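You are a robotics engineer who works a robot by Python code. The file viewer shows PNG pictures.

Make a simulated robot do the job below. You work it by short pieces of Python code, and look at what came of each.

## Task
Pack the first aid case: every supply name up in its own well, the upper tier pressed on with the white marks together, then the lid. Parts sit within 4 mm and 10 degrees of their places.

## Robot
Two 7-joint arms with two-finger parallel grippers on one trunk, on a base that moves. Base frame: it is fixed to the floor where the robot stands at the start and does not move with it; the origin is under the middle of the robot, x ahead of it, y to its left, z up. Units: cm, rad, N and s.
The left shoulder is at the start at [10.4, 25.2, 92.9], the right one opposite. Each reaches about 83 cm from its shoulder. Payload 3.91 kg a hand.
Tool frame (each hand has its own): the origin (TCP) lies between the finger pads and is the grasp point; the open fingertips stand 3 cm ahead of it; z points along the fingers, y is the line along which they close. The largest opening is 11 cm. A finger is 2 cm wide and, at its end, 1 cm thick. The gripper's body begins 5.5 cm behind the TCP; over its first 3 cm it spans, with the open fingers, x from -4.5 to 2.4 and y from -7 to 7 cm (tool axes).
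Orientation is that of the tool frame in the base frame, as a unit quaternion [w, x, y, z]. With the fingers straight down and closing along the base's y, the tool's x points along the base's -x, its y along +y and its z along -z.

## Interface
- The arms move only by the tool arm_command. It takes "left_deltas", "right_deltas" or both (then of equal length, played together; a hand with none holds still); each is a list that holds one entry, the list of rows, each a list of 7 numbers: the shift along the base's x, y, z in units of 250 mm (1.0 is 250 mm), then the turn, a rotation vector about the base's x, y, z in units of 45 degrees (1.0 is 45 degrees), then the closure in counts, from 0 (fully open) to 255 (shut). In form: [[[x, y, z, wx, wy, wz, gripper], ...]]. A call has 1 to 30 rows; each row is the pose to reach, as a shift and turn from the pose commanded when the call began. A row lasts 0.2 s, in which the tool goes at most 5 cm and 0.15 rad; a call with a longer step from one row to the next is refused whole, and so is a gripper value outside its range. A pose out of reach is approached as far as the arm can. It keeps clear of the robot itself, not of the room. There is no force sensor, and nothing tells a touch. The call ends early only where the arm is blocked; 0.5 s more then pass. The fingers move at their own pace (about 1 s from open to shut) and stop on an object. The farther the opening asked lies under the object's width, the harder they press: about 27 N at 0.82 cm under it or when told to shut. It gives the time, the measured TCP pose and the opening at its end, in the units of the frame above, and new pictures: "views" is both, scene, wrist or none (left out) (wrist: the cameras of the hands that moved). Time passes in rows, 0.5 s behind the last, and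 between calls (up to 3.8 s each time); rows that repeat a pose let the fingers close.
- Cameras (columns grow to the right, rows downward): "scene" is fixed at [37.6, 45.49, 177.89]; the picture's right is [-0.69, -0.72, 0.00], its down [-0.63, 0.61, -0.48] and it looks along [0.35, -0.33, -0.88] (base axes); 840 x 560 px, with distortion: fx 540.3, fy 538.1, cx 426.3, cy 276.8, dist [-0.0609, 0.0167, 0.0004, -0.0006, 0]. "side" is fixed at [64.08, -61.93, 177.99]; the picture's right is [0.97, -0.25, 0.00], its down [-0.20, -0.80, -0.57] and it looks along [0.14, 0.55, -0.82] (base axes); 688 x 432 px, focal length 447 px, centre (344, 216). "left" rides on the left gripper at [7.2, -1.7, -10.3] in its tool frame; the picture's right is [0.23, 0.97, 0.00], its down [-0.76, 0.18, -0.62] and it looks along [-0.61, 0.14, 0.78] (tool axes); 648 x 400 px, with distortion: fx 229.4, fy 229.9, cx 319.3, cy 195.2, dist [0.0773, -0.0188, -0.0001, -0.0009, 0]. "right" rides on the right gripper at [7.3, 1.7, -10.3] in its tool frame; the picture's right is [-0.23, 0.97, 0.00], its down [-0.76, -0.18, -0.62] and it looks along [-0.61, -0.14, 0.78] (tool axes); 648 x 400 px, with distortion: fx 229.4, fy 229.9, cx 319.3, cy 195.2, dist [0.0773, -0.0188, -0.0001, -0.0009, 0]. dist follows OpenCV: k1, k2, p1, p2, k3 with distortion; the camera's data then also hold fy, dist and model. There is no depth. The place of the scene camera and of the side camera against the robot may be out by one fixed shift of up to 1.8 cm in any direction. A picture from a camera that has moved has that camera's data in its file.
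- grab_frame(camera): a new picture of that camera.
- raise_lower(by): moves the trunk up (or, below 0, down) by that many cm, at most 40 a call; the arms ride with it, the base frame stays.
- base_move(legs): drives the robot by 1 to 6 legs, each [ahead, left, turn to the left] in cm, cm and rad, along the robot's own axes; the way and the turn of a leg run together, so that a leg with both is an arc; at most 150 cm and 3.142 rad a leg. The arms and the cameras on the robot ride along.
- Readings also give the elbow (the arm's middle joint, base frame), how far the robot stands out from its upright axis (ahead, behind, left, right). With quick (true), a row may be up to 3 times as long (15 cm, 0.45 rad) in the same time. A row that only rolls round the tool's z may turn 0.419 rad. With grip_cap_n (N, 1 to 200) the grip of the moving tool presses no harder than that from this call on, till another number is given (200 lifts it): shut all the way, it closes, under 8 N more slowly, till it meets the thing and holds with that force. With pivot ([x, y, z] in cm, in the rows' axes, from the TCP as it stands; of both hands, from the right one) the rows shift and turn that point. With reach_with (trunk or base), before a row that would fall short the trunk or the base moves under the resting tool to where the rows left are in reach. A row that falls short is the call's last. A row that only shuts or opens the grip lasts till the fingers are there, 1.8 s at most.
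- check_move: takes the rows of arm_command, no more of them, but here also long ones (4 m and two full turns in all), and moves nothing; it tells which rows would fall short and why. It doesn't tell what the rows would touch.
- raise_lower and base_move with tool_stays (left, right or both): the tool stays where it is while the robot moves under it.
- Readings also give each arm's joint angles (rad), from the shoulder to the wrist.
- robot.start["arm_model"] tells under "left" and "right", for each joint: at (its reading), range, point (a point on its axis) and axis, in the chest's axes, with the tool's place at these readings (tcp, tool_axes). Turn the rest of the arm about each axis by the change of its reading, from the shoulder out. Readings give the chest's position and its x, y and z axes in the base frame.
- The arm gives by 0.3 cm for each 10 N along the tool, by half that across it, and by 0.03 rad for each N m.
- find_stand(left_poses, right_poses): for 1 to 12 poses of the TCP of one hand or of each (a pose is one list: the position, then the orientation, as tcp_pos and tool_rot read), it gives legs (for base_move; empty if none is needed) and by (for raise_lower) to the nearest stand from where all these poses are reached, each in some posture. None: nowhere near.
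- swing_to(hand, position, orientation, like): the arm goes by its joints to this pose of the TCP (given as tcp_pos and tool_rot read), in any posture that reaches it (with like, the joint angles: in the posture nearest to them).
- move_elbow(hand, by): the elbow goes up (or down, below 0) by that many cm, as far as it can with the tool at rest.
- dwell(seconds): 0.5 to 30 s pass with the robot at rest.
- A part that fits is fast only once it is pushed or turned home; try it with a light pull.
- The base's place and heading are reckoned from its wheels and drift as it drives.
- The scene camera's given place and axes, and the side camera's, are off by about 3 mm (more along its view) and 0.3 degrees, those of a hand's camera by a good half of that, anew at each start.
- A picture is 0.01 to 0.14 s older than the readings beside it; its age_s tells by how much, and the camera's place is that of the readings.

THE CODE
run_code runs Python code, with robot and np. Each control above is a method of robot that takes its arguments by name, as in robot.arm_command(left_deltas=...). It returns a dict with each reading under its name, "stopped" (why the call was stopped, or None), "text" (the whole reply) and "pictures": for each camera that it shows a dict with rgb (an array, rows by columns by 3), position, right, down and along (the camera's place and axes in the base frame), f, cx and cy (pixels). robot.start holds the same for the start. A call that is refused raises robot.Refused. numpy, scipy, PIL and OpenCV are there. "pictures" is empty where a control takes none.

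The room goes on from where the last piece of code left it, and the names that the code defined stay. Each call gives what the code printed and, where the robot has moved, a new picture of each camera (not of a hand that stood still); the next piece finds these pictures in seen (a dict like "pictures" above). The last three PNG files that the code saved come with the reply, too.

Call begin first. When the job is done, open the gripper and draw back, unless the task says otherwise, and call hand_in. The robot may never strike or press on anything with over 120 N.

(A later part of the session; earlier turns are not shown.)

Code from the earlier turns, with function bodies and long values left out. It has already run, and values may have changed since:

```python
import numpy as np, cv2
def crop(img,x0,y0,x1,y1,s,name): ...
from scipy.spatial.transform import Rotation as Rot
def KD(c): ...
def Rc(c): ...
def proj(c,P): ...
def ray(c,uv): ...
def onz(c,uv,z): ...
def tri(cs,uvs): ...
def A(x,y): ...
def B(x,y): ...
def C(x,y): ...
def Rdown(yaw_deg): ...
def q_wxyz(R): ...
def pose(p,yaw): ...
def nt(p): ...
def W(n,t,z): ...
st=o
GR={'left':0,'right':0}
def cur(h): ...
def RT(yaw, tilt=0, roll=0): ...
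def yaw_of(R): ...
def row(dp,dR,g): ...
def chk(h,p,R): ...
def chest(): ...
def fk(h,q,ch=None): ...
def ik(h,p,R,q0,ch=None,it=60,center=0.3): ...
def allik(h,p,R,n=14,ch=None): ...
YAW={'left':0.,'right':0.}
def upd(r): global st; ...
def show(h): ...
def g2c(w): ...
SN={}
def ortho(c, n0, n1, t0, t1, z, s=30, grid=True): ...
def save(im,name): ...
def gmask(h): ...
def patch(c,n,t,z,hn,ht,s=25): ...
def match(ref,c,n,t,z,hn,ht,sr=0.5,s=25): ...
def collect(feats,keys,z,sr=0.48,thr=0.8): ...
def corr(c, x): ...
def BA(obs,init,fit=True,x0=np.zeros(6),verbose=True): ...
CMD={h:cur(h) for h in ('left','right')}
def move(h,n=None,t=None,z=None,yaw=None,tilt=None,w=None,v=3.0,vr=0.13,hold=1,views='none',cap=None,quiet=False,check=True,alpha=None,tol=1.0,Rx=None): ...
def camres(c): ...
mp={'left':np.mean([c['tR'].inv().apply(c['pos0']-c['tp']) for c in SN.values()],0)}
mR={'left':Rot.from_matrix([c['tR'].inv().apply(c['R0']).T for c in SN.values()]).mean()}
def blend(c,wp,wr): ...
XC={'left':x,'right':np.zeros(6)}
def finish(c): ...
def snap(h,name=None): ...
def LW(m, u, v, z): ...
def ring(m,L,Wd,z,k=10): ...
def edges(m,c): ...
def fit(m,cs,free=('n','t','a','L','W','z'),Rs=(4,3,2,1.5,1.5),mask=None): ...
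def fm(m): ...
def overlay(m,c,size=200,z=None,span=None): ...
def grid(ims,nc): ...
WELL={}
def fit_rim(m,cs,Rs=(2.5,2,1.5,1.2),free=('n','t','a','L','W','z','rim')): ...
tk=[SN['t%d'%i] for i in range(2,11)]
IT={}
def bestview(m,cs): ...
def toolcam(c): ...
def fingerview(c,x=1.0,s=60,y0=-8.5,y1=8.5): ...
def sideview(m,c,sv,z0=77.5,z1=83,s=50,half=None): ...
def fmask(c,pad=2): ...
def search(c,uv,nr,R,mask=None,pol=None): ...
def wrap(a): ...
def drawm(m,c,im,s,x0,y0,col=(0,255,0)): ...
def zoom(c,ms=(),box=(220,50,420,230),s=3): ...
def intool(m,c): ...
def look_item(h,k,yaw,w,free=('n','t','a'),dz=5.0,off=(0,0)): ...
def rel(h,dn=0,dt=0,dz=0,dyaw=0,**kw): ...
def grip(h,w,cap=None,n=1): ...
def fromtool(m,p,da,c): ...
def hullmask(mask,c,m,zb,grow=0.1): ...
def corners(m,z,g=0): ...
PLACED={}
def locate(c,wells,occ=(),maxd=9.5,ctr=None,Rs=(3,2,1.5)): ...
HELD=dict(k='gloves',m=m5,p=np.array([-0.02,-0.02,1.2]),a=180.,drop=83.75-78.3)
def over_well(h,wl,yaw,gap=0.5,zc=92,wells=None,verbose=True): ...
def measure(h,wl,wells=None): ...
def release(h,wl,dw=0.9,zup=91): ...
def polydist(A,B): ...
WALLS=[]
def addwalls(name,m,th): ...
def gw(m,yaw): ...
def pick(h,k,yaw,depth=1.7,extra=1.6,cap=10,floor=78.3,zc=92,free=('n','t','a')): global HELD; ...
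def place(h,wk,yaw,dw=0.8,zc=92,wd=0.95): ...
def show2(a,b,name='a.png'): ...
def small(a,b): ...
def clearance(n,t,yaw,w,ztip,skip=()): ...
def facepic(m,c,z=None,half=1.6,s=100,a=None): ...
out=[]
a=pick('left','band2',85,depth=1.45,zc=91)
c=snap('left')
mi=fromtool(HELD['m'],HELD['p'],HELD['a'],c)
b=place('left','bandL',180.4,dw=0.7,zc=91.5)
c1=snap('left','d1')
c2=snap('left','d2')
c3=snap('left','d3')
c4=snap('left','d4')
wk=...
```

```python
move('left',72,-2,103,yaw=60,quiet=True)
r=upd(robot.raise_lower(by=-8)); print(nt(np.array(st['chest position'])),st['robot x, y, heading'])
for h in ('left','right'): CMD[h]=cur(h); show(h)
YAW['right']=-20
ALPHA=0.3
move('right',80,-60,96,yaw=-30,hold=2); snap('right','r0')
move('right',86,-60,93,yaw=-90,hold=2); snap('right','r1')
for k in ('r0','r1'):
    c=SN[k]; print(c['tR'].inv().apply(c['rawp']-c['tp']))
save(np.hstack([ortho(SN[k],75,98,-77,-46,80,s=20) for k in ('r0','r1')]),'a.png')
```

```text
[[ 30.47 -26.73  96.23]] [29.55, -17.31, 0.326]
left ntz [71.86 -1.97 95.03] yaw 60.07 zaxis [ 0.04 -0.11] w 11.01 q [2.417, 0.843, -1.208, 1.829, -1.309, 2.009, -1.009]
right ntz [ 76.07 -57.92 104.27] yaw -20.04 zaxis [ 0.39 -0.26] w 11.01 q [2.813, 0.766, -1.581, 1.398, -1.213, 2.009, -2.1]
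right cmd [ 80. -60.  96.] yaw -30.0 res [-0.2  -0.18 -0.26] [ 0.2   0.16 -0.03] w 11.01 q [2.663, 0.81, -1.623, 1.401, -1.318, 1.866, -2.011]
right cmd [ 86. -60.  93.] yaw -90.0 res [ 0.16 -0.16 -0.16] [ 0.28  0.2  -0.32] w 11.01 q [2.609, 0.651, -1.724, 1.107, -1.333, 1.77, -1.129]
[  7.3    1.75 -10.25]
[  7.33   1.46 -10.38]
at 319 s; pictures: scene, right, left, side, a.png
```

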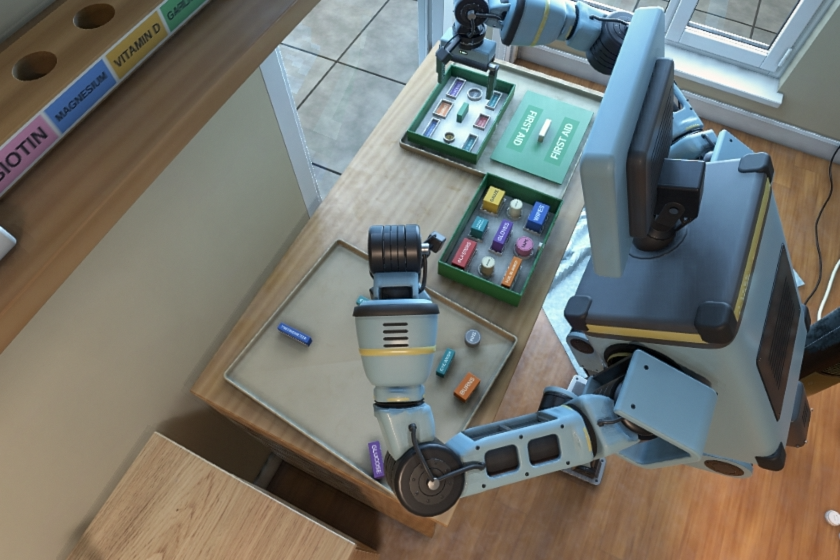

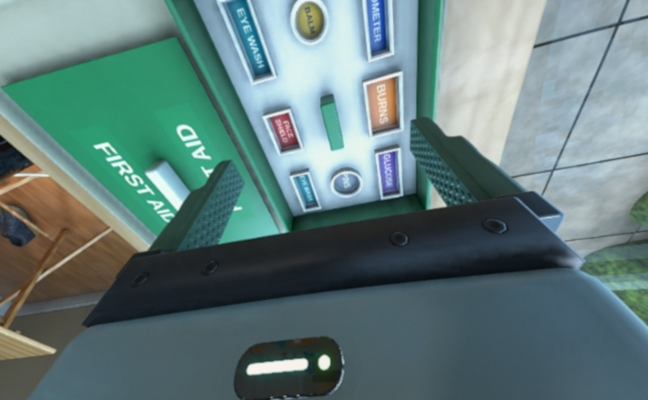

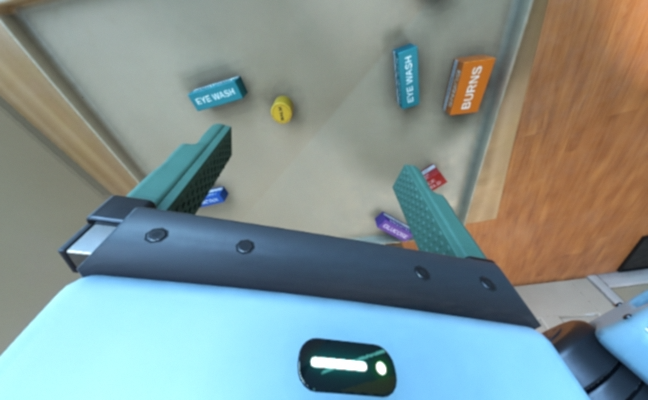

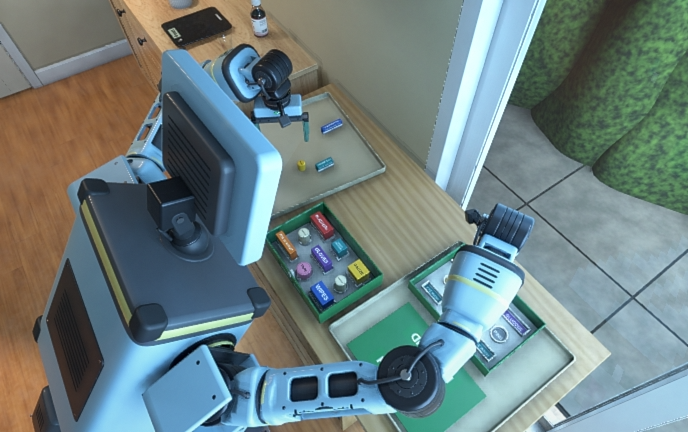

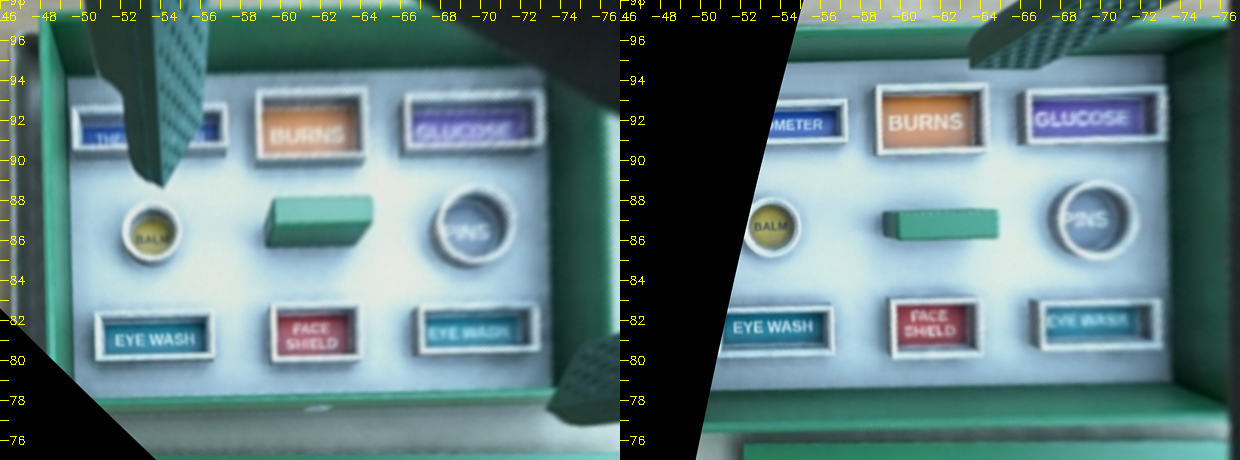

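```python
ALPHA=0.25
for i,(n,t,z,yaw) in enumerate([(86.5,-54,91,-90),(86.5,-66,91,-90),(86,-61,95,-180),(84,-55,90,-180),(84,-67,90,-180),(86.5,-60,91,-270),(86.5,-68,91,-270),(86.5,-54,91,-270),(88,-56,90,-180),(87,-61,95,-5),(88,-55,90,-5),(88,-66,90,-5)]):
    try:
        move('right',n,t,z,yaw=yaw,hold=2); snap('right','r%d'%(i+2))
    except RuntimeError as e: print(i,e)
rk=[k for k in SN if k[0]=='r']
mp['right']=np.mean([SN[k]['tR'].inv().apply(SN[k]['rawp']-SN[k]['tp']) for k in rk],0)
mR['right']=Rot.from_matrix([SN[k]['tR'].inv().apply(SN[k]['rawR']).T for k in rk]).mean(); print(mp)
for k in rk: blend(SN[k],.5,.25); finish(SN[k])
lab2={'therm':(91.6,-53.7,.4,2.2),'burns':(91.9,-61.5,.6,1.7),'gluc':(92.1,-69.5,.5,2.1),'eyeL':(81.3,-53.5,.48,1.9),'face':(81.5,-61.6,.72,1.2),'eyeR':(81.7,-69.7,.48,1.9),'pins':(86.8,-69.6,.5,.9)}
obs2=collect(lab2,rk,78.9,sr=0.6); init2={k:W(v[0],v[1],78.9) for k,v in lab2.items()}
x,pts=BA(obs2,init2,True); print(pts)
```

```text
right cmd [ 86.5 -54.   91. ] yaw -90.0 res [-0.21  0.01 -0.06] [ 0.28  0.2  -0.16] w 11.01 q [2.567, 0.571, -1.705, 1.161, -1.33, 1.723, -0.998]
right cmd [ 86.5 -66.   91. ] yaw -90.0 res [ 0.12 -0.16 -0.03] [0.   0.   0.09] w 11.01 q [2.573, 0.716, -1.74, 1.033, -1.381, 1.744, -1.278]
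right cmd [ 86. -61.  95.] yaw -180.0 res [ 0.01 -0.04 -0.06] [-0.34  0.06  0.45] w 11.01 q [2.672, 0.635, -1.791, 1.059, -1.292, 1.78, 0.391]
right cmd [ 84. -55.  90.] yaw -180.0 res [-0.03 -0.11  0.  ] [-0.38 -0.17 -0.12] w 11.01 q [2.615, 0.654, -1.782, 1.312, -1.295, 1.67, 0.623]
right cmd [ 84. -67.  90.] yaw -180.0 res [0.12 0.14 0.01] [-0.25 -0.07 -0.12] w 11.01 q [2.599, 0.812, -1.789, 1.196, -1.36, 1.71, 0.356]
right cmd [ 86.5 -60.   91. ] yaw -270.0 res [ 0.03  0.14 -0.01] [-0.25 -0.04  0.09] w 11.01 q [2.686, 0.63, -1.92, 1.117, -1.223, 1.658, 1.99]
right cmd [ 86.5 -68.   91. ] yaw -270.0 res [-0.21  0.13  0.01] [-0.03 -0.16  0.25] w 11.01 q [2.677, 0.719, -1.925, 1.009, -1.269, 1.693, 1.801]
right cmd [ 86.5 -54.   91. ] yaw -270.0 res [-0.12 -0.09  0.05] [0.09 0.07 0.09] w 11.01 q [2.674, 0.552, -1.888, 1.155, -1.203, 1.646, 2.108]
right cmd [ 88. -56.  90.] yaw -180.0 res [-0.07  0.11 -0.05] [0.06 0.34 0.22] w 11.01 q [2.569, 0.55, -1.766, 1.054, -1.312, 1.696, 0.473]
right cmd [ 87. -61.  95.] yaw -5.0 res [ 0.05 -0.07 -0.01] [ 0.14  0.09 -0.11] w 11.01 q [2.583, 0.602, -1.616, 0.974, -1.417, 1.855, -2.683]
right cmd [ 88. -55.  90.] yaw -5.0 res [ 0.12  0.05 -0.03] [ 0.02  0.11 -0.11] w 11.01 q [2.496, 0.538, -1.611, 1.054, -1.424, 1.761, -2.543]
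right cmd [ 88. -66.  90.] yaw -5.0 res [ 0.06 -0.07 -0.08] [ 0.02  0.11 -0.11] w 11.01 q [2.494, 0.665, -1.613, 0.929, -1.478, 1.785, -2.8]
{'left': array([  7.28,  -1.71, -10.23]), 'right': array([  7.27,   1.68, -10.31])}
rms 0.485161215285621 x [-0.02  0.19  0.12] [-0.03  0.1  -0.05]
   r0 4 [ 0.11 -0.02] [0.06 0.19]
   r1 3 [-1.01 -0.17] [0.09 0.19]
   r10 2 [ 0.2  -1.39] [0.4  0.46]
   r11 4 [ 0.15 -0.12] [0.14 0.12]
   r12 1 [ 0.22 -0.51] [0. 0.]
   r13 3 [0.12 0.35] [0.28 0.11]
   r2 3 [0.03 0.39] [0.32 0.01]
   r3 3 [ 0.44 -0.28] [0.28 0.13]
   r4 5 [-0.06  0.11] [0.24 0.25]
   r5 1 [-0.18 -0.66] [0. 0.]
   r6 4 [0.1  0.97] [0.21 0.23]
   r7 3 [0.08 0.02] [0.03 0.17]
   r8 5 [-0.55 -0.11] [0.45 0.09]
   r9 1 [ 0.6  -0.19] [0. 0.]
{'burns': array([ 91.75, -61.45,  79.17]), 'eyeL': array([ 81.32, -53.35,  79.14]), 'eyeR': array([ 81.93, -69.7 ,  79.28]), 'face': array([ 81.59, -61.46,  79.22]), 'gluc': array([ 92.05, -69.35,  79.26]), 'pins': array([ 86.58, -69.52,  79.18]), 'therm': array([ 91.53, -53.71,  79.11])}
at 349 s; pictures: scene, right, side
```

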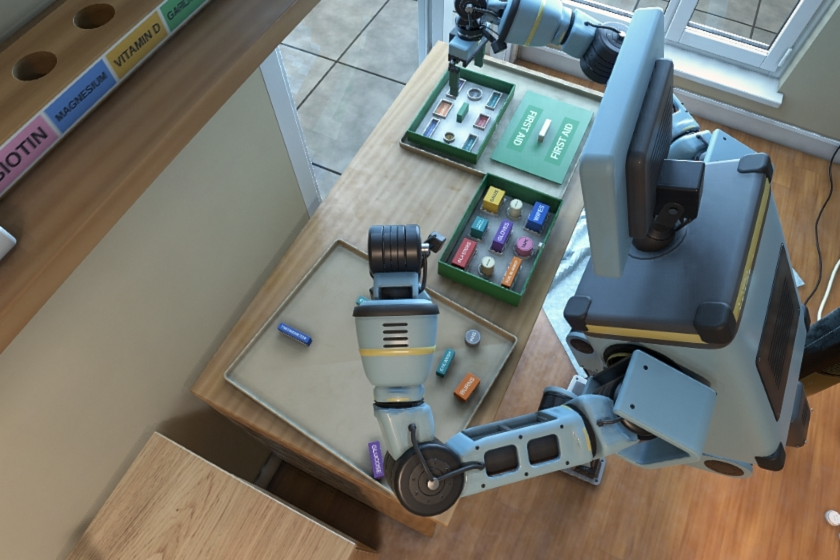

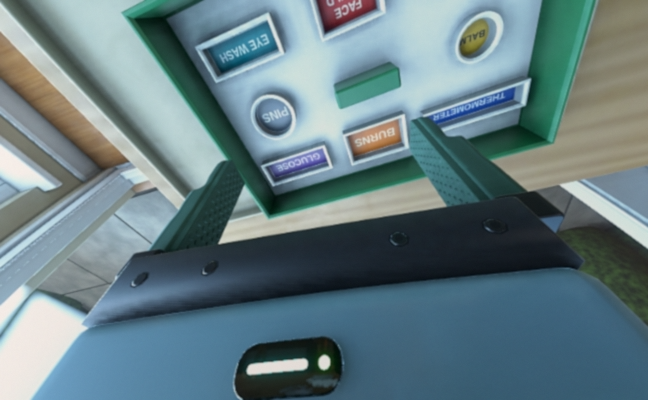

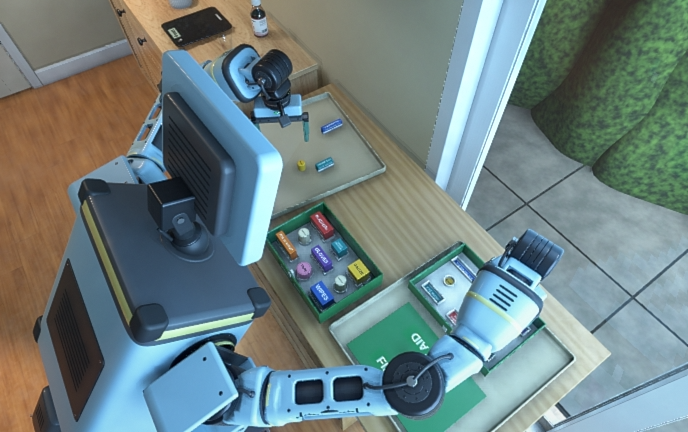

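```python
XC['right']=x
for k in rk: finish(SN[k]); SN[k].pop('mask',None)
rs=[SN[k] for k in rk]
WU={'therm':('b',91.6,-53.4,7.4,2.4),'burns':('b',91.8,-61.5,5.6,3.5),'gluc':('b',92.05,-69.5,6.9,2.7),'balm':('c',86.45,-53.4,3.0,3.0),'pins':('c',86.85,-69.6,3.9,3.9),'eyeL':('b',81.3,-53.5,6.0,2.5),'face':('b',81.5,-61.6,4.6,3.0),'eyeR':('b',81.7,-69.7,6.0,2.5)}
W3={}
for k,v in WU.items():
    m=dict(s=v[0],n=v[1],t=v[2],a=1.6,L=v[3],W=v[4],z=80.1,rim=0.3)
    m=fit_rim(m,rs,Rs=(3,2.5),free=('n','t','z')); W3[k]=fit_rim(m,rs); print(k,fm(W3[k]))
TIER=fit(dict(s='b',n=86.7,t=-61.5,a=1.6,L=25.3,W=17.7,z=82.7,side=.4),rs,Rs=(5,4,3,2)); print('tier',fm(TIER))
HND=fit(dict(s='b',n=86.7,t=-61.5,a=1.6,L=4.2,W=1.2,z=82.2,side=1.5),rs,Rs=(6,5,4,3,2,1.5)); print('handle',fm(HND))
save(fingerview(SN['r11']),'a.png')
save(grid([overlay(m,bestview(m,rs),220) for m in list(W3.values())]+[overlay(HND,c,220) for c in (SN['r4'],SN['r7'],SN['r11'],SN['r2'])],4),'b.png')
```

```text
therm n=91.84 t=-53.28 a=1.45 L=7.11 W=2.25 z=80.01 rim=0.30 rms=0.41 cnt=305.00
burns n=91.98 t=-61.81 a=1.27 L=5.63 W=3.50 z=80.13 rim=0.32 rms=0.44 cnt=431.00
gluc n=92.15 t=-69.11 a=1.39 L=6.81 W=2.73 z=80.14 rim=0.28 rms=0.43 cnt=245.00
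balm n=86.61 t=-53.82 a=1.60 L=3.05 W=3.05 z=80.03 rim=0.34 rms=0.41 cnt=444.00
pins n=86.90 t=-69.70 a=1.60 L=3.67 W=3.67 z=79.41 rim=0.04 rms=0.47 cnt=278.00
eyeL n=81.41 t=-53.95 a=1.40 L=6.00 W=2.47 z=80.15 rim=0.27 rms=0.40 cnt=378.00
face n=81.57 t=-61.11 a=1.02 L=4.46 W=2.98 z=80.11 rim=0.31 rms=0.42 cnt=352.00
eyeR n=81.76 t=-69.30 a=1.42 L=6.04 W=2.53 z=79.95 rim=0.38 rms=0.47 cnt=324.00
tier n=86.72 t=-61.87 a=1.29 L=25.61 W=17.81 z=82.55 rms=0.57 cnt=271.00
handle n=86.80 t=-61.88 a=1.15 L=4.61 W=1.30 z=81.88 rms=0.67 cnt=612.00
at 349 s; pictures: a.png, b.png
```

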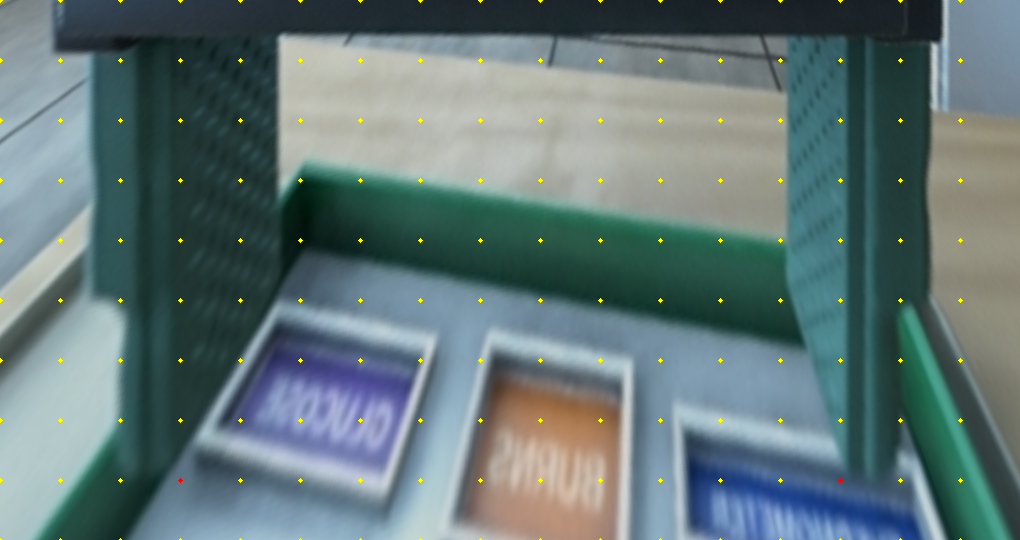

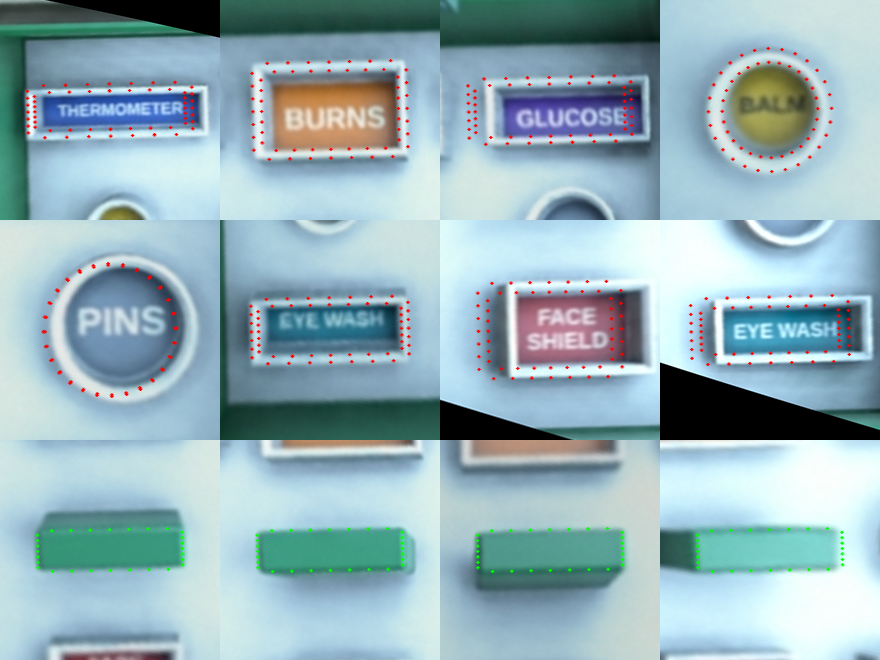

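```python
TG=dict(n=86.78,t=-61.88,a=1.3)
GU={'therm':(-1,1),'burns':(0,1),'gluc':(1,1),'balm':(-1,0),'pins':(1,0),'eyeL':(-1,-1),'face':(0,-1),'eyeR':(1,-1)}
sz={'therm':(7.25,2.28),'burns':(5.63,3.5),'gluc':(6.85,2.73),'balm':(3.05,3.05),'pins':(3.85,3.85),'eyeL':(6.02,2.5),'face':(4.6,3.0),'eyeR':(6.02,2.5)}
for k,(u,v) in GU.items():
    p=nt(LW(TG,u*8.06,v*5.18,80))[0]; m=dict(s=WU[k][0],n=p[0],t=p[1],a=1.3,L=sz[k][0],W=sz[k][1],z=80.1,rim=0.3)
    W3[k]=fit_rim(m,rs,Rs=(2,1.5,1.2)); print(k,fm(W3[k]),'| grid diff %.2f %.2f'%(W3[k]['n']-p[0],W3[k]['t']-p[1]))
save(grid([overlay(m,bestview(m,rs),200) for m in list(W3.values())],4),'b.png')
def chkp(h,n,t,z,yaw):
    p0,R0=CMD[h]; y0=YAW[h]; rows=[]
    for s in (.34,.67,1): rows.append(row((W(n,t,z)-p0)*s,RT(y0+(yaw-y0)*s)*R0.inv(),GR[h]))
    return robot.check_move(**{h+'_deltas':[rows]})['text'][:200]
for n,t,z,yaw in [(92.15,-69.8,89,-89),(92.15,-69.8,91,-89),(92.15,-69.8,83,-89),(77.2,-22,83,-90),(77.2,-22,90,-90),(83,-22,90,-90),(83,-29,90,-90),(88,-27,90,-90)]: print(n,t,z,chkp('right',n,t,z,yaw))
for n,t,z,yaw in [(57.35,1.1,82.3,80),(57.35,1.1,90,80),(77.2,-37.5,90,90),(83,-36,90,90),(83,-29,90,90),(88,-27,90,90),(91.8,6.2,89,180)]: print(n,t,z,chkp('left',n,t,z,yaw))
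```

```text
therm n=91.82 t=-53.69 a=1.51 L=7.91 W=2.31 z=80.02 rim=0.37 rms=0.41 cnt=375.00 | grid diff 0.05 0.01
burns n=91.98 t=-61.81 a=1.27 L=5.63 W=3.50 z=80.14 rim=0.32 rms=0.44 cnt=431.00 | grid diff 0.02 -0.05
gluc n=92.15 t=-69.90 a=1.36 L=6.89 W=2.71 z=80.21 rim=0.28 rms=0.45 cnt=278.00 | grid diff 0.01 -0.08
balm n=86.61 t=-53.82 a=1.30 L=3.05 W=3.05 z=80.03 rim=0.34 rms=0.41 cnt=445.00 | grid diff 0.01 0.01
pins n=86.99 t=-70.01 a=1.30 L=3.93 W=3.93 z=80.22 rim=0.28 rms=0.44 cnt=414.00 | grid diff 0.03 -0.08
eyeL n=81.41 t=-53.95 a=1.40 L=6.00 W=2.47 z=80.15 rim=0.27 rms=0.40 cnt=378.00 | grid diff -0.01 -0.01
face n=81.59 t=-62.07 a=1.41 L=4.64 W=2.98 z=80.11 rim=0.32 rms=0.42 cnt=454.00 | grid diff -0.01 -0.07
eyeR n=81.79 t=-70.16 a=1.38 L=5.99 W=2.50 z=80.17 rim=0.30 rms=0.42 cnt=403.00 | grid diff 0.01 -0.10
92.15 -69.8 89 every row is in reach
92.15 -69.8 91 right hand would fall short: row 3 (row 3: the arm is stretched; short by 0.7 cm and 0.122 rad; no clear posture reaches the last pose from here; it does with the base 10.0 cm ahead and 0.0 to the lef
92.15 -69.8 83 every row is in reach
77.2 -22 83 every row is in reach
77.2 -22 90 every row is in reach
83 -22 90 every row is in reach
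83 -29 90 every row is in reach
88 -27 90 every row is in reach
57.35 1.1 82.3 every row is in reach
57.35 1.1 90 every row is in reach
77.2 -37.5 90 every row is in reach
83 -36 90 left hand would fall short: row 3 (row 3: the arm would meet the robot's body; short by 2.2 cm and 0.035 rad; no clear posture reaches the last pose from here; it does with the base 10.0 cm ahead and 
83 -29 90 every row is in reach
88 -27 90 every row is in reach
91.8 6.2 89 every row is in reach
at 349 s; pictures: scene, side, b.png
```

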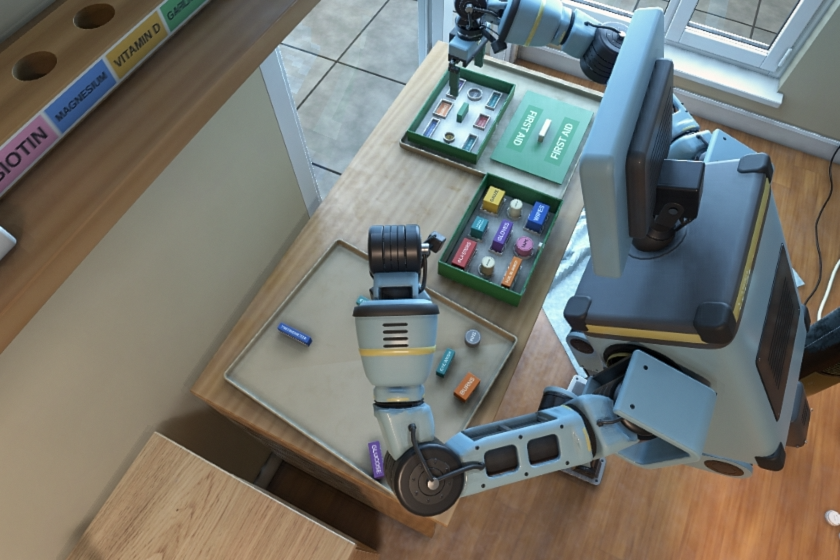

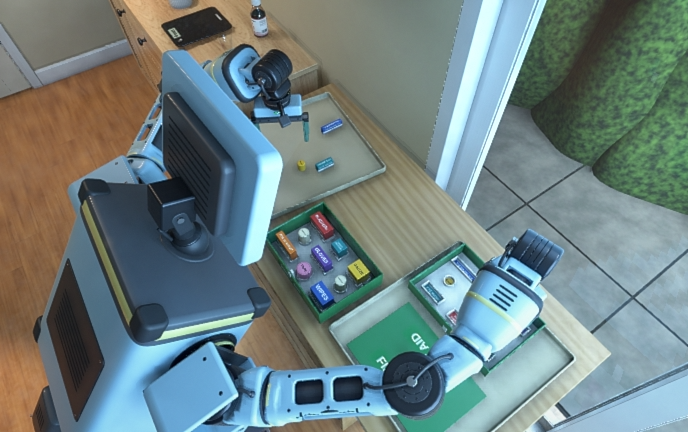

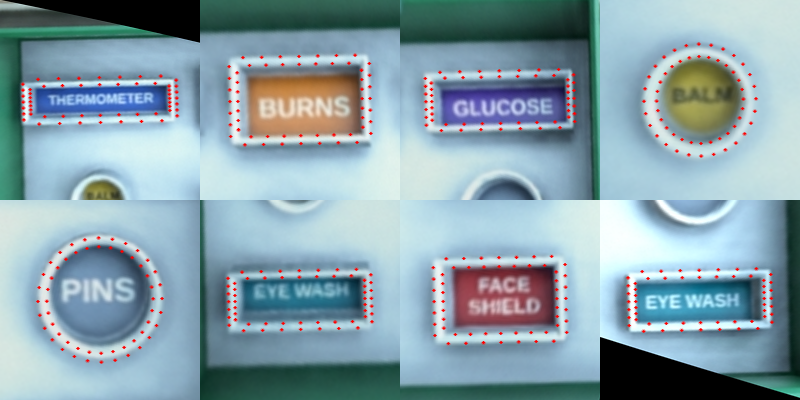

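```python
TG=dict(n=86.79,t=-61.92,a=1.37)
for k,(u,v) in GU.items():
    p=nt(LW(TG,u*8.08,v*5.18,80))[0]; m=dict(W3[k]); m.update(n=p[0],t=p[1],a=1.37,z=80.12,grp='u'); WELL['u_'+k]=m
addwalls('tierwall',dict(n=86.79,t=-61.92,a=1.37,L=25.3,W=17.72,z=82.6),0.42)
WALLS.append(('handle',dict(s='b',n=86.79,t=-61.92,a=1.37,L=4.6,W=1.3,z=81.9)))
cm=dict(n=64.18,t=-32.03,a=.42,L=25.3,W=17.72)
a=sideview(cm,SN['t7'],1,z0=76.5,z1=84.5,s=45,half=13.5)[:,:400]
b=ortho(SN['u1'],61,70,16,25,79.9,s=40); c_=ortho(SN['u0'],52,61,-3,6,79.9,s=40)
save(np.hstack([a[:360],b[:360],c_[:360]]),'a.png')
move('right',84,-62,91,yaw=-90,quiet=True)
vs2=[]
for i,(n,t,z,yaw) in enumerate([(88,4,89,180),(91,6,88,5),(90,4,88,90),(79,-4,87,90),(78,-4,87,180),(80,-4,87,0)]):
    move('left',n,t,z,yaw=yaw,hold=2,quiet=True); vs2.append(snap('left','v%d'%i))
IT['therm'].update(L=7.0,z=80.25)
ims=[]
for k in ('therm','eye1','balm'):
    m=fit(IT[k],vs2+tk,free=('n','t','a','z'),Rs=(4,3,2)); IT[k]=fit(m,vs2+tk,Rs=(2,1.5,1.5)); print(k,fm(IT[k]))
    ims+=[overlay(IT[k],c,180) for c in (vs2[:3] if k=='therm' else vs2[3:])]
save(grid(ims,6),'b.png')
```

```text
therm n=92.05 t=6.11 a=-91.20 L=6.90 W=1.41 z=80.27 rms=0.53 cnt=248.00
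eye1 n=81.83 t=-5.68 a=-91.19 L=5.16 W=1.66 z=80.41 rms=0.42 cnt=438.00
balm n=76.06 t=-2.41 a=0.00 L=2.16 W=2.16 z=80.67 rms=0.36 cnt=438.00
at 380 s; pictures: scene, right, left, side, a.png, b.png
```

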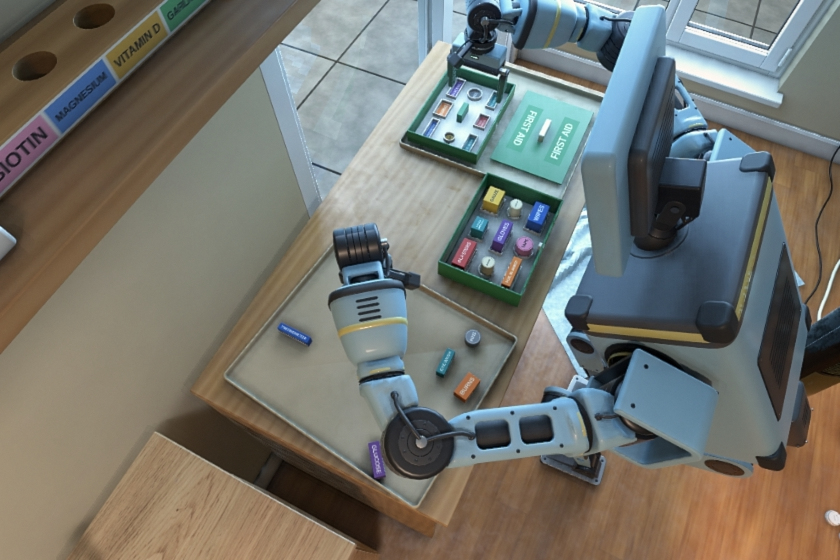

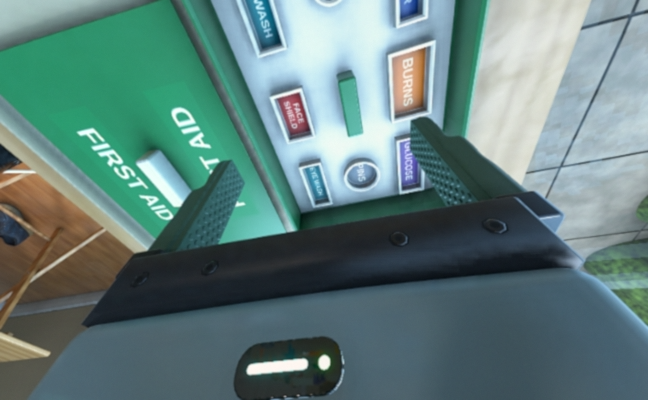

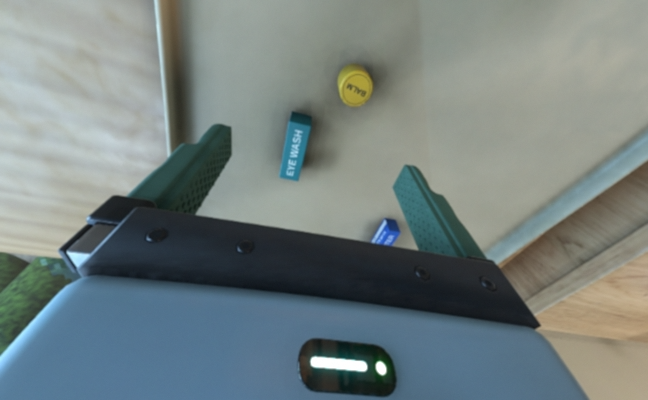

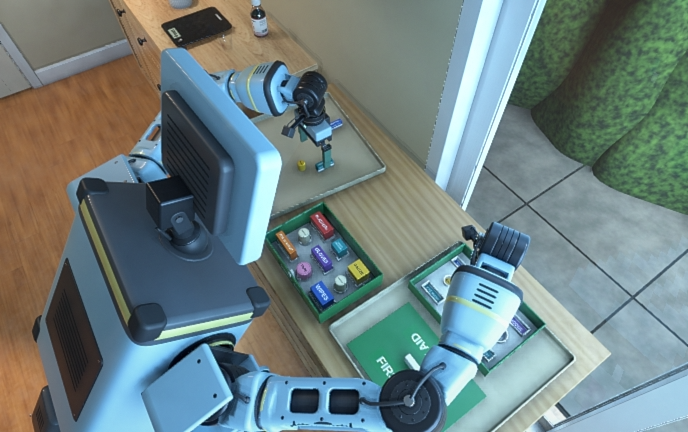

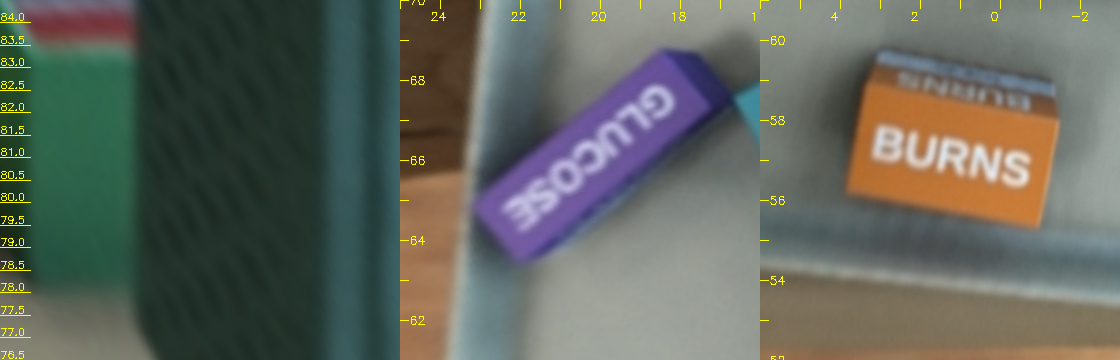

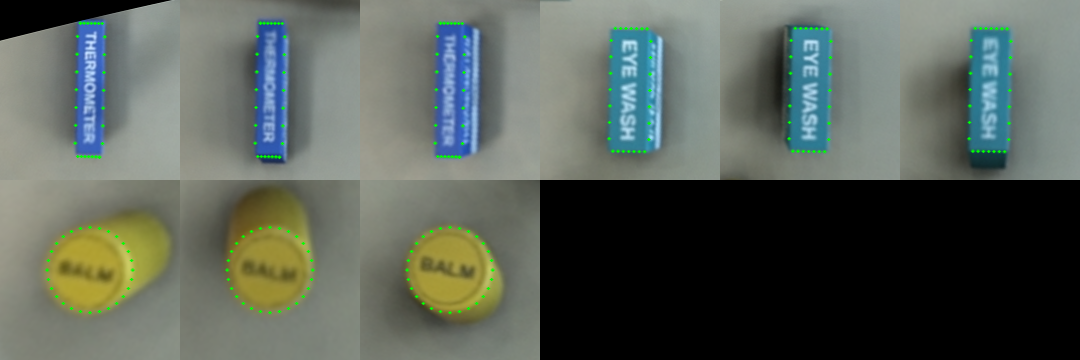

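```python
WALLS[:]=[w for w in WALLS if w[0]!='trayrim']
WALLS.append(('trayL',dict(s='b',n=66,t=23.1,a=-5.7+90,L=30,W=0.4,z=79.9)))
WALLS.append(('trayN',dict(s='b',n=54.0,t=1.0,a=-5.7,L=34,W=0.4,z=79.9)))
WALLS.append(('trayR',dict(s='b',n=74,t=-14.4,a=-5.7+90,L=43,W=0.5,z=79.9)))
IT['balm']['a']=-10.; IT['pins']['a']=2.
def putdown(h,n,t,yaw,floor=78.05,zc=89,dw=1.0):
    H=HELD; w=st[h+'_gripper_width']; k=H['k']
    cl=clearance(n,t,yaw,w+dw,floor+H['drop']-3.1,[k]); print('clearance',cl,'text %.0f'%wrap(yaw+H['a'])); assert not cl or cl[0][0]>0.3
    move(h,n,t,zc,yaw=yaw,quiet=True)
    move(h,z=floor+H['drop']+1.0,v=1.6,hold=1,quiet=True)
    move(h,z=floor+H['drop']+0.05,v=0.3,hold=1,quiet=True,alpha=0)
    grip(h,w+dw,n=2); c0=snap(h)
    move(h,z=nt(CMD[h][0])[0][2]+2,v=1.0,hold=0,quiet=True,alpha=0)
    move(h,z=zc,hold=1,quiet=True); c=snap(h)
    m=fromtool(H['m'],H['p'],H['a'],c0); m['z']=floor+H['drop']-H['p'][2]
    m=fit(m,[c0,c],free=('n','t','a'),Rs=(3,2,1.5)); IT[k]=m; print('down',k,fm(m))
    return np.hstack([zoom(c0,[m]),zoom(c,[m],box=(220,10,420,190))])[30:510,60:1140]
ALPHA=0.15
out=[]
a=pick('left','therm',-1.2,depth=1.2,zc=89); b=putdown('left',83.5,-29.5,90); out.append(small(a,b)); save(np.vstack(out),'a.png')
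a=pick('left','eye1',-1.2,depth=1.2,zc=89); b=putdown('left',77.5,-30.5,90); out.append(small(a,b)); save(np.vstack(out),'a.png')
```

```text
clearance [(19.4, 'trayR'), (23.38, 'trayR')]
look [0.05 0.08] 0.5 rms 0.54 45
at grip [-0.05 -0.02  1.89] -90.1
held therm width 1.33 1.33 expected 1.41 [-0.04 -0.05  1.87] -89.9 rms 0.17 24
clearance [(7.84, 'casewall'), (8.33, 'casewall')] text 0
down therm n=83.61 t=-29.59 a=0.77 L=6.90 W=1.41 z=80.02 rms=0.37 cnt=87.00
clearance [(3.79, 'balm'), (5.74, 'balm')]
look [ 0.06 -0.02] -0.0 rms 0.17 45
at grip [0.04 0.07 1.94] -90.2
held eye1 width 1.66 1.66 expected 1.66 [0.   0.01 1.93] -90.0 rms 0.11 25
clearance [(1.66, 'casewall'), (2.15, 'casewall')] text 0
down eye1 n=77.45 t=-30.76 a=0.50 L=5.16 W=1.66 z=80.16 rms=0.28 cnt=90.00
at 420 s; pictures: scene, left, side, a.png
```

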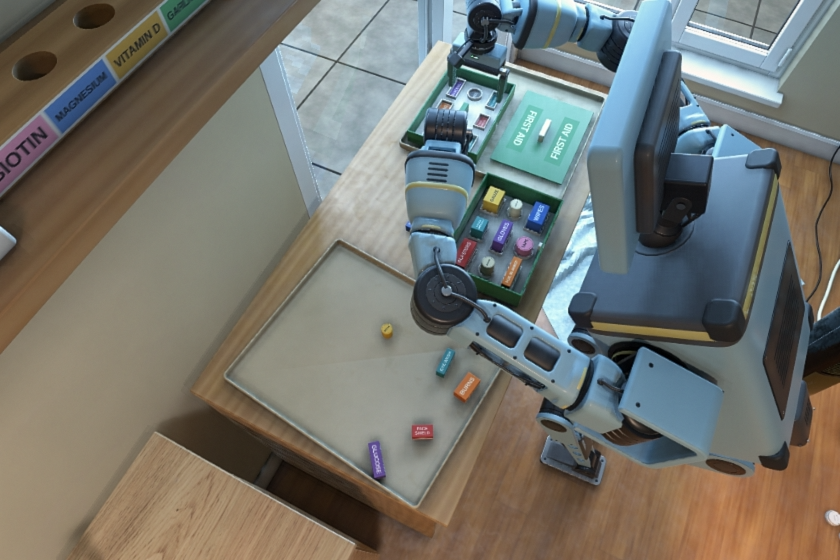

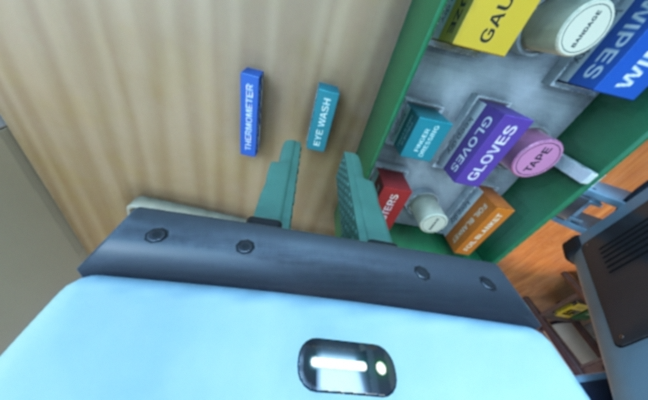

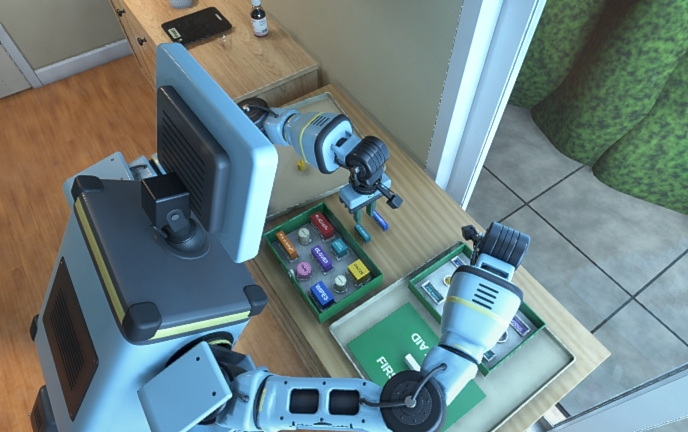

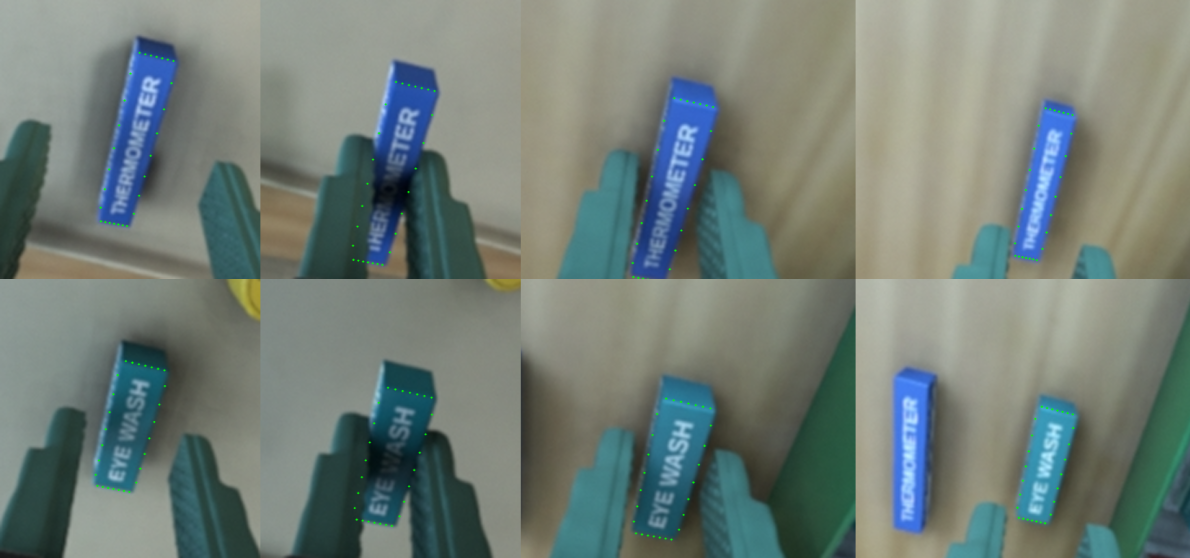

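```python
import inspect
_move=move
def move(h,*a,**kw):
    r=_move(h,*a,**kw)
    w=kw.get('w')
    if w is not None:
        for i in range(4):
            if abs(st[h+'_gripper_width']-w)<0.15: break
            print('  jaws at',st[h+'_gripper_width'],'wait'); grip(h,w,n=2)
    return r
out=[]
a=pick('left','balm',80,depth=1.3,zc=89); b=putdown('left',83.5,-22.5,90); out.append(small(a,b)); save(np.vstack(out),'a.png')
a=pick('left','pins',92,depth=1.2,zc=89.5); b=putdown('left',78,-23.5,90,zc=89.5); out.append(small(a,b)); save(np.vstack(out),'a.png')
move('left',66,8,92,yaw=90,quiet=True)
```

```text
clearance [(10.68, 'trayR'), (11.03, 'trayR')]
look [ 0.01 -0.01] 0.0 rms 0.24 50
at grip [ 0.04 -0.01  1.66] -90.2
held balm width 2.08 2.08 expected 2.16 [ 0.03 -0.01  1.69] -90.0 rms 0.16 13
clearance [(2.74, 'therm'), (2.8, 'therm')] text 0
down balm n=83.60 t=-22.48 a=0.05 L=2.16 W=2.16 z=80.42 rms=0.45 cnt=94.00
clearance [(2.89, 'trayR'), (3.14, 'eye2')]
look [-0.01 -0.05] 0.0 rms 0.56 46
at grip [0.05 0.02 1.79] -90.1
held pins width 3.06 3.06 expected 2.98 [-0.06 -0.09  1.77] -90.0 rms 0.54 27
clearance [(1.5, 'balm'), (1.51, 'casewall')] text 0
down pins n=78.10 t=-23.48 a=-0.06 L=2.98 W=2.98 z=80.10 rms=0.56 cnt=98.00
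at 459 s; pictures: scene, left, side, a.png
```

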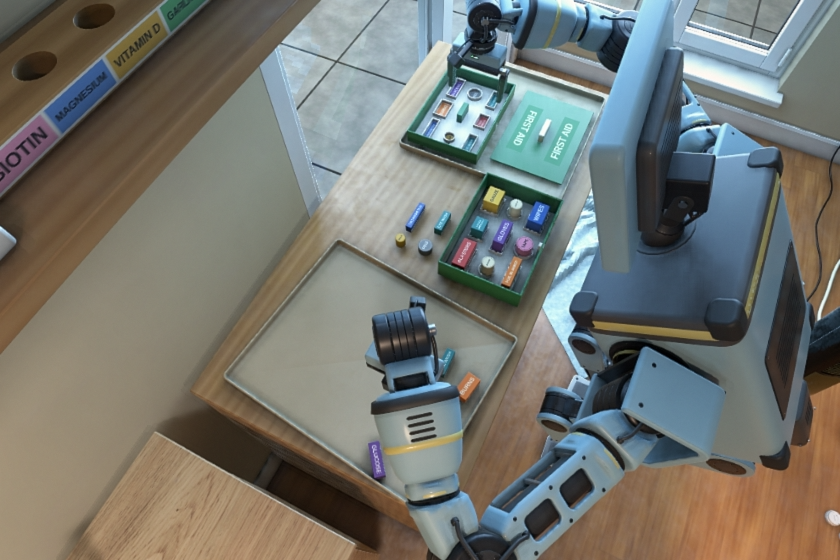

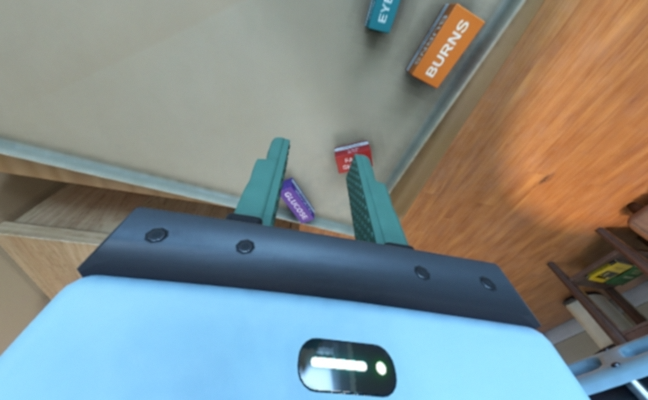

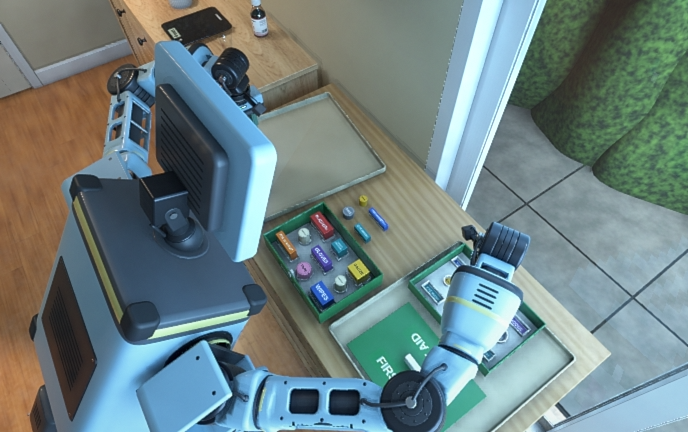

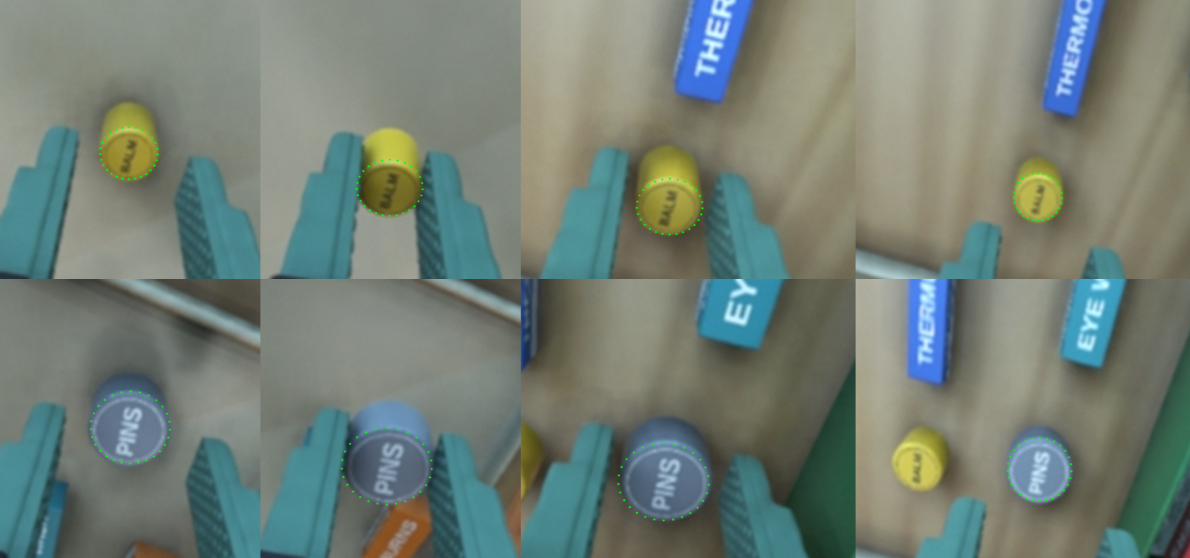

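```python
IT['pins'].update(L=3.08,W=3.08); IT['balm'].update(L=2.12,W=2.12); IT['therm']['W']=1.36
ws=[]
for i,(n,t,z,yaw) in enumerate([(82,-29,90,-10),(81,-29,90,-90),(78,-28,90,-180),(80,-26,90,-270)]):
    move('right',n,t,z,yaw=yaw,hold=2); ws.append(snap('right','w%d'%i))
ims=[]; IR={}
for k in ('therm','eye1','balm','pins'):
    m=fit(IT[k],ws,free=('n','t','a','z'),Rs=(4,3,2,1.5)); IR[k]=m; print(k,fm(m),'| diff %.2f %.2f %.2f'%(m['n']-IT[k]['n'],m['t']-IT[k]['t'],m['z']-IT[k]['z']))
    ims+=[overlay(m,c,150) for c in ws]
save(grid(ims,8),'b.png')
```

```text
right cmd [ 82. -29.  90.] yaw -10.0 res [-0.01 -0.04  0.13] [-0.22  0.06 -0.18] w 11.01 q [2.423, 0.112, -1.515, 1.136, -1.424, 1.728, -1.943]
right cmd [ 81. -29.  90.] yaw -90.0 res [-0.02  0.04  0.07] [-0.12 -0.23 -0.16] w 11.01 q [2.447, 0.133, -1.552, 1.197, -1.384, 1.698, -0.508]
right cmd [ 78. -28.  90.] yaw -180.0 res [-0.02 -0.02 -0.05] [-0.02 -0.11  0.34] w 11.01 q [2.587, 0.152, -1.738, 1.332, -1.196, 1.553, 1.124]
right cmd [ 80. -26.  90.] yaw -270.0 res [0.03 0.02 0.04] [ 0.16 -0.03  0.09] w 11.01 q [2.653, 0.038, -1.883, 1.175, -1.061, 1.489, 2.595]
therm n=83.51 t=-29.40 a=0.59 L=6.90 W=1.36 z=80.14 rms=0.58 cnt=179.00 | diff -0.10 0.19 0.13
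eye1 n=77.39 t=-30.68 a=0.26 L=5.16 W=1.66 z=80.17 rms=0.54 cnt=169.00 | diff -0.06 0.08 0.02
balm n=83.54 t=-22.47 a=0.05 L=2.12 W=2.12 z=80.61 rms=0.57 cnt=173.00 | diff -0.05 0.01 0.19
pins n=78.06 t=-23.38 a=-0.06 L=3.08 W=3.08 z=80.04 rms=0.57 cnt=187.00 | diff -0.04 0.10 -0.06
at 473 s; pictures: scene, right, side, b.png
```

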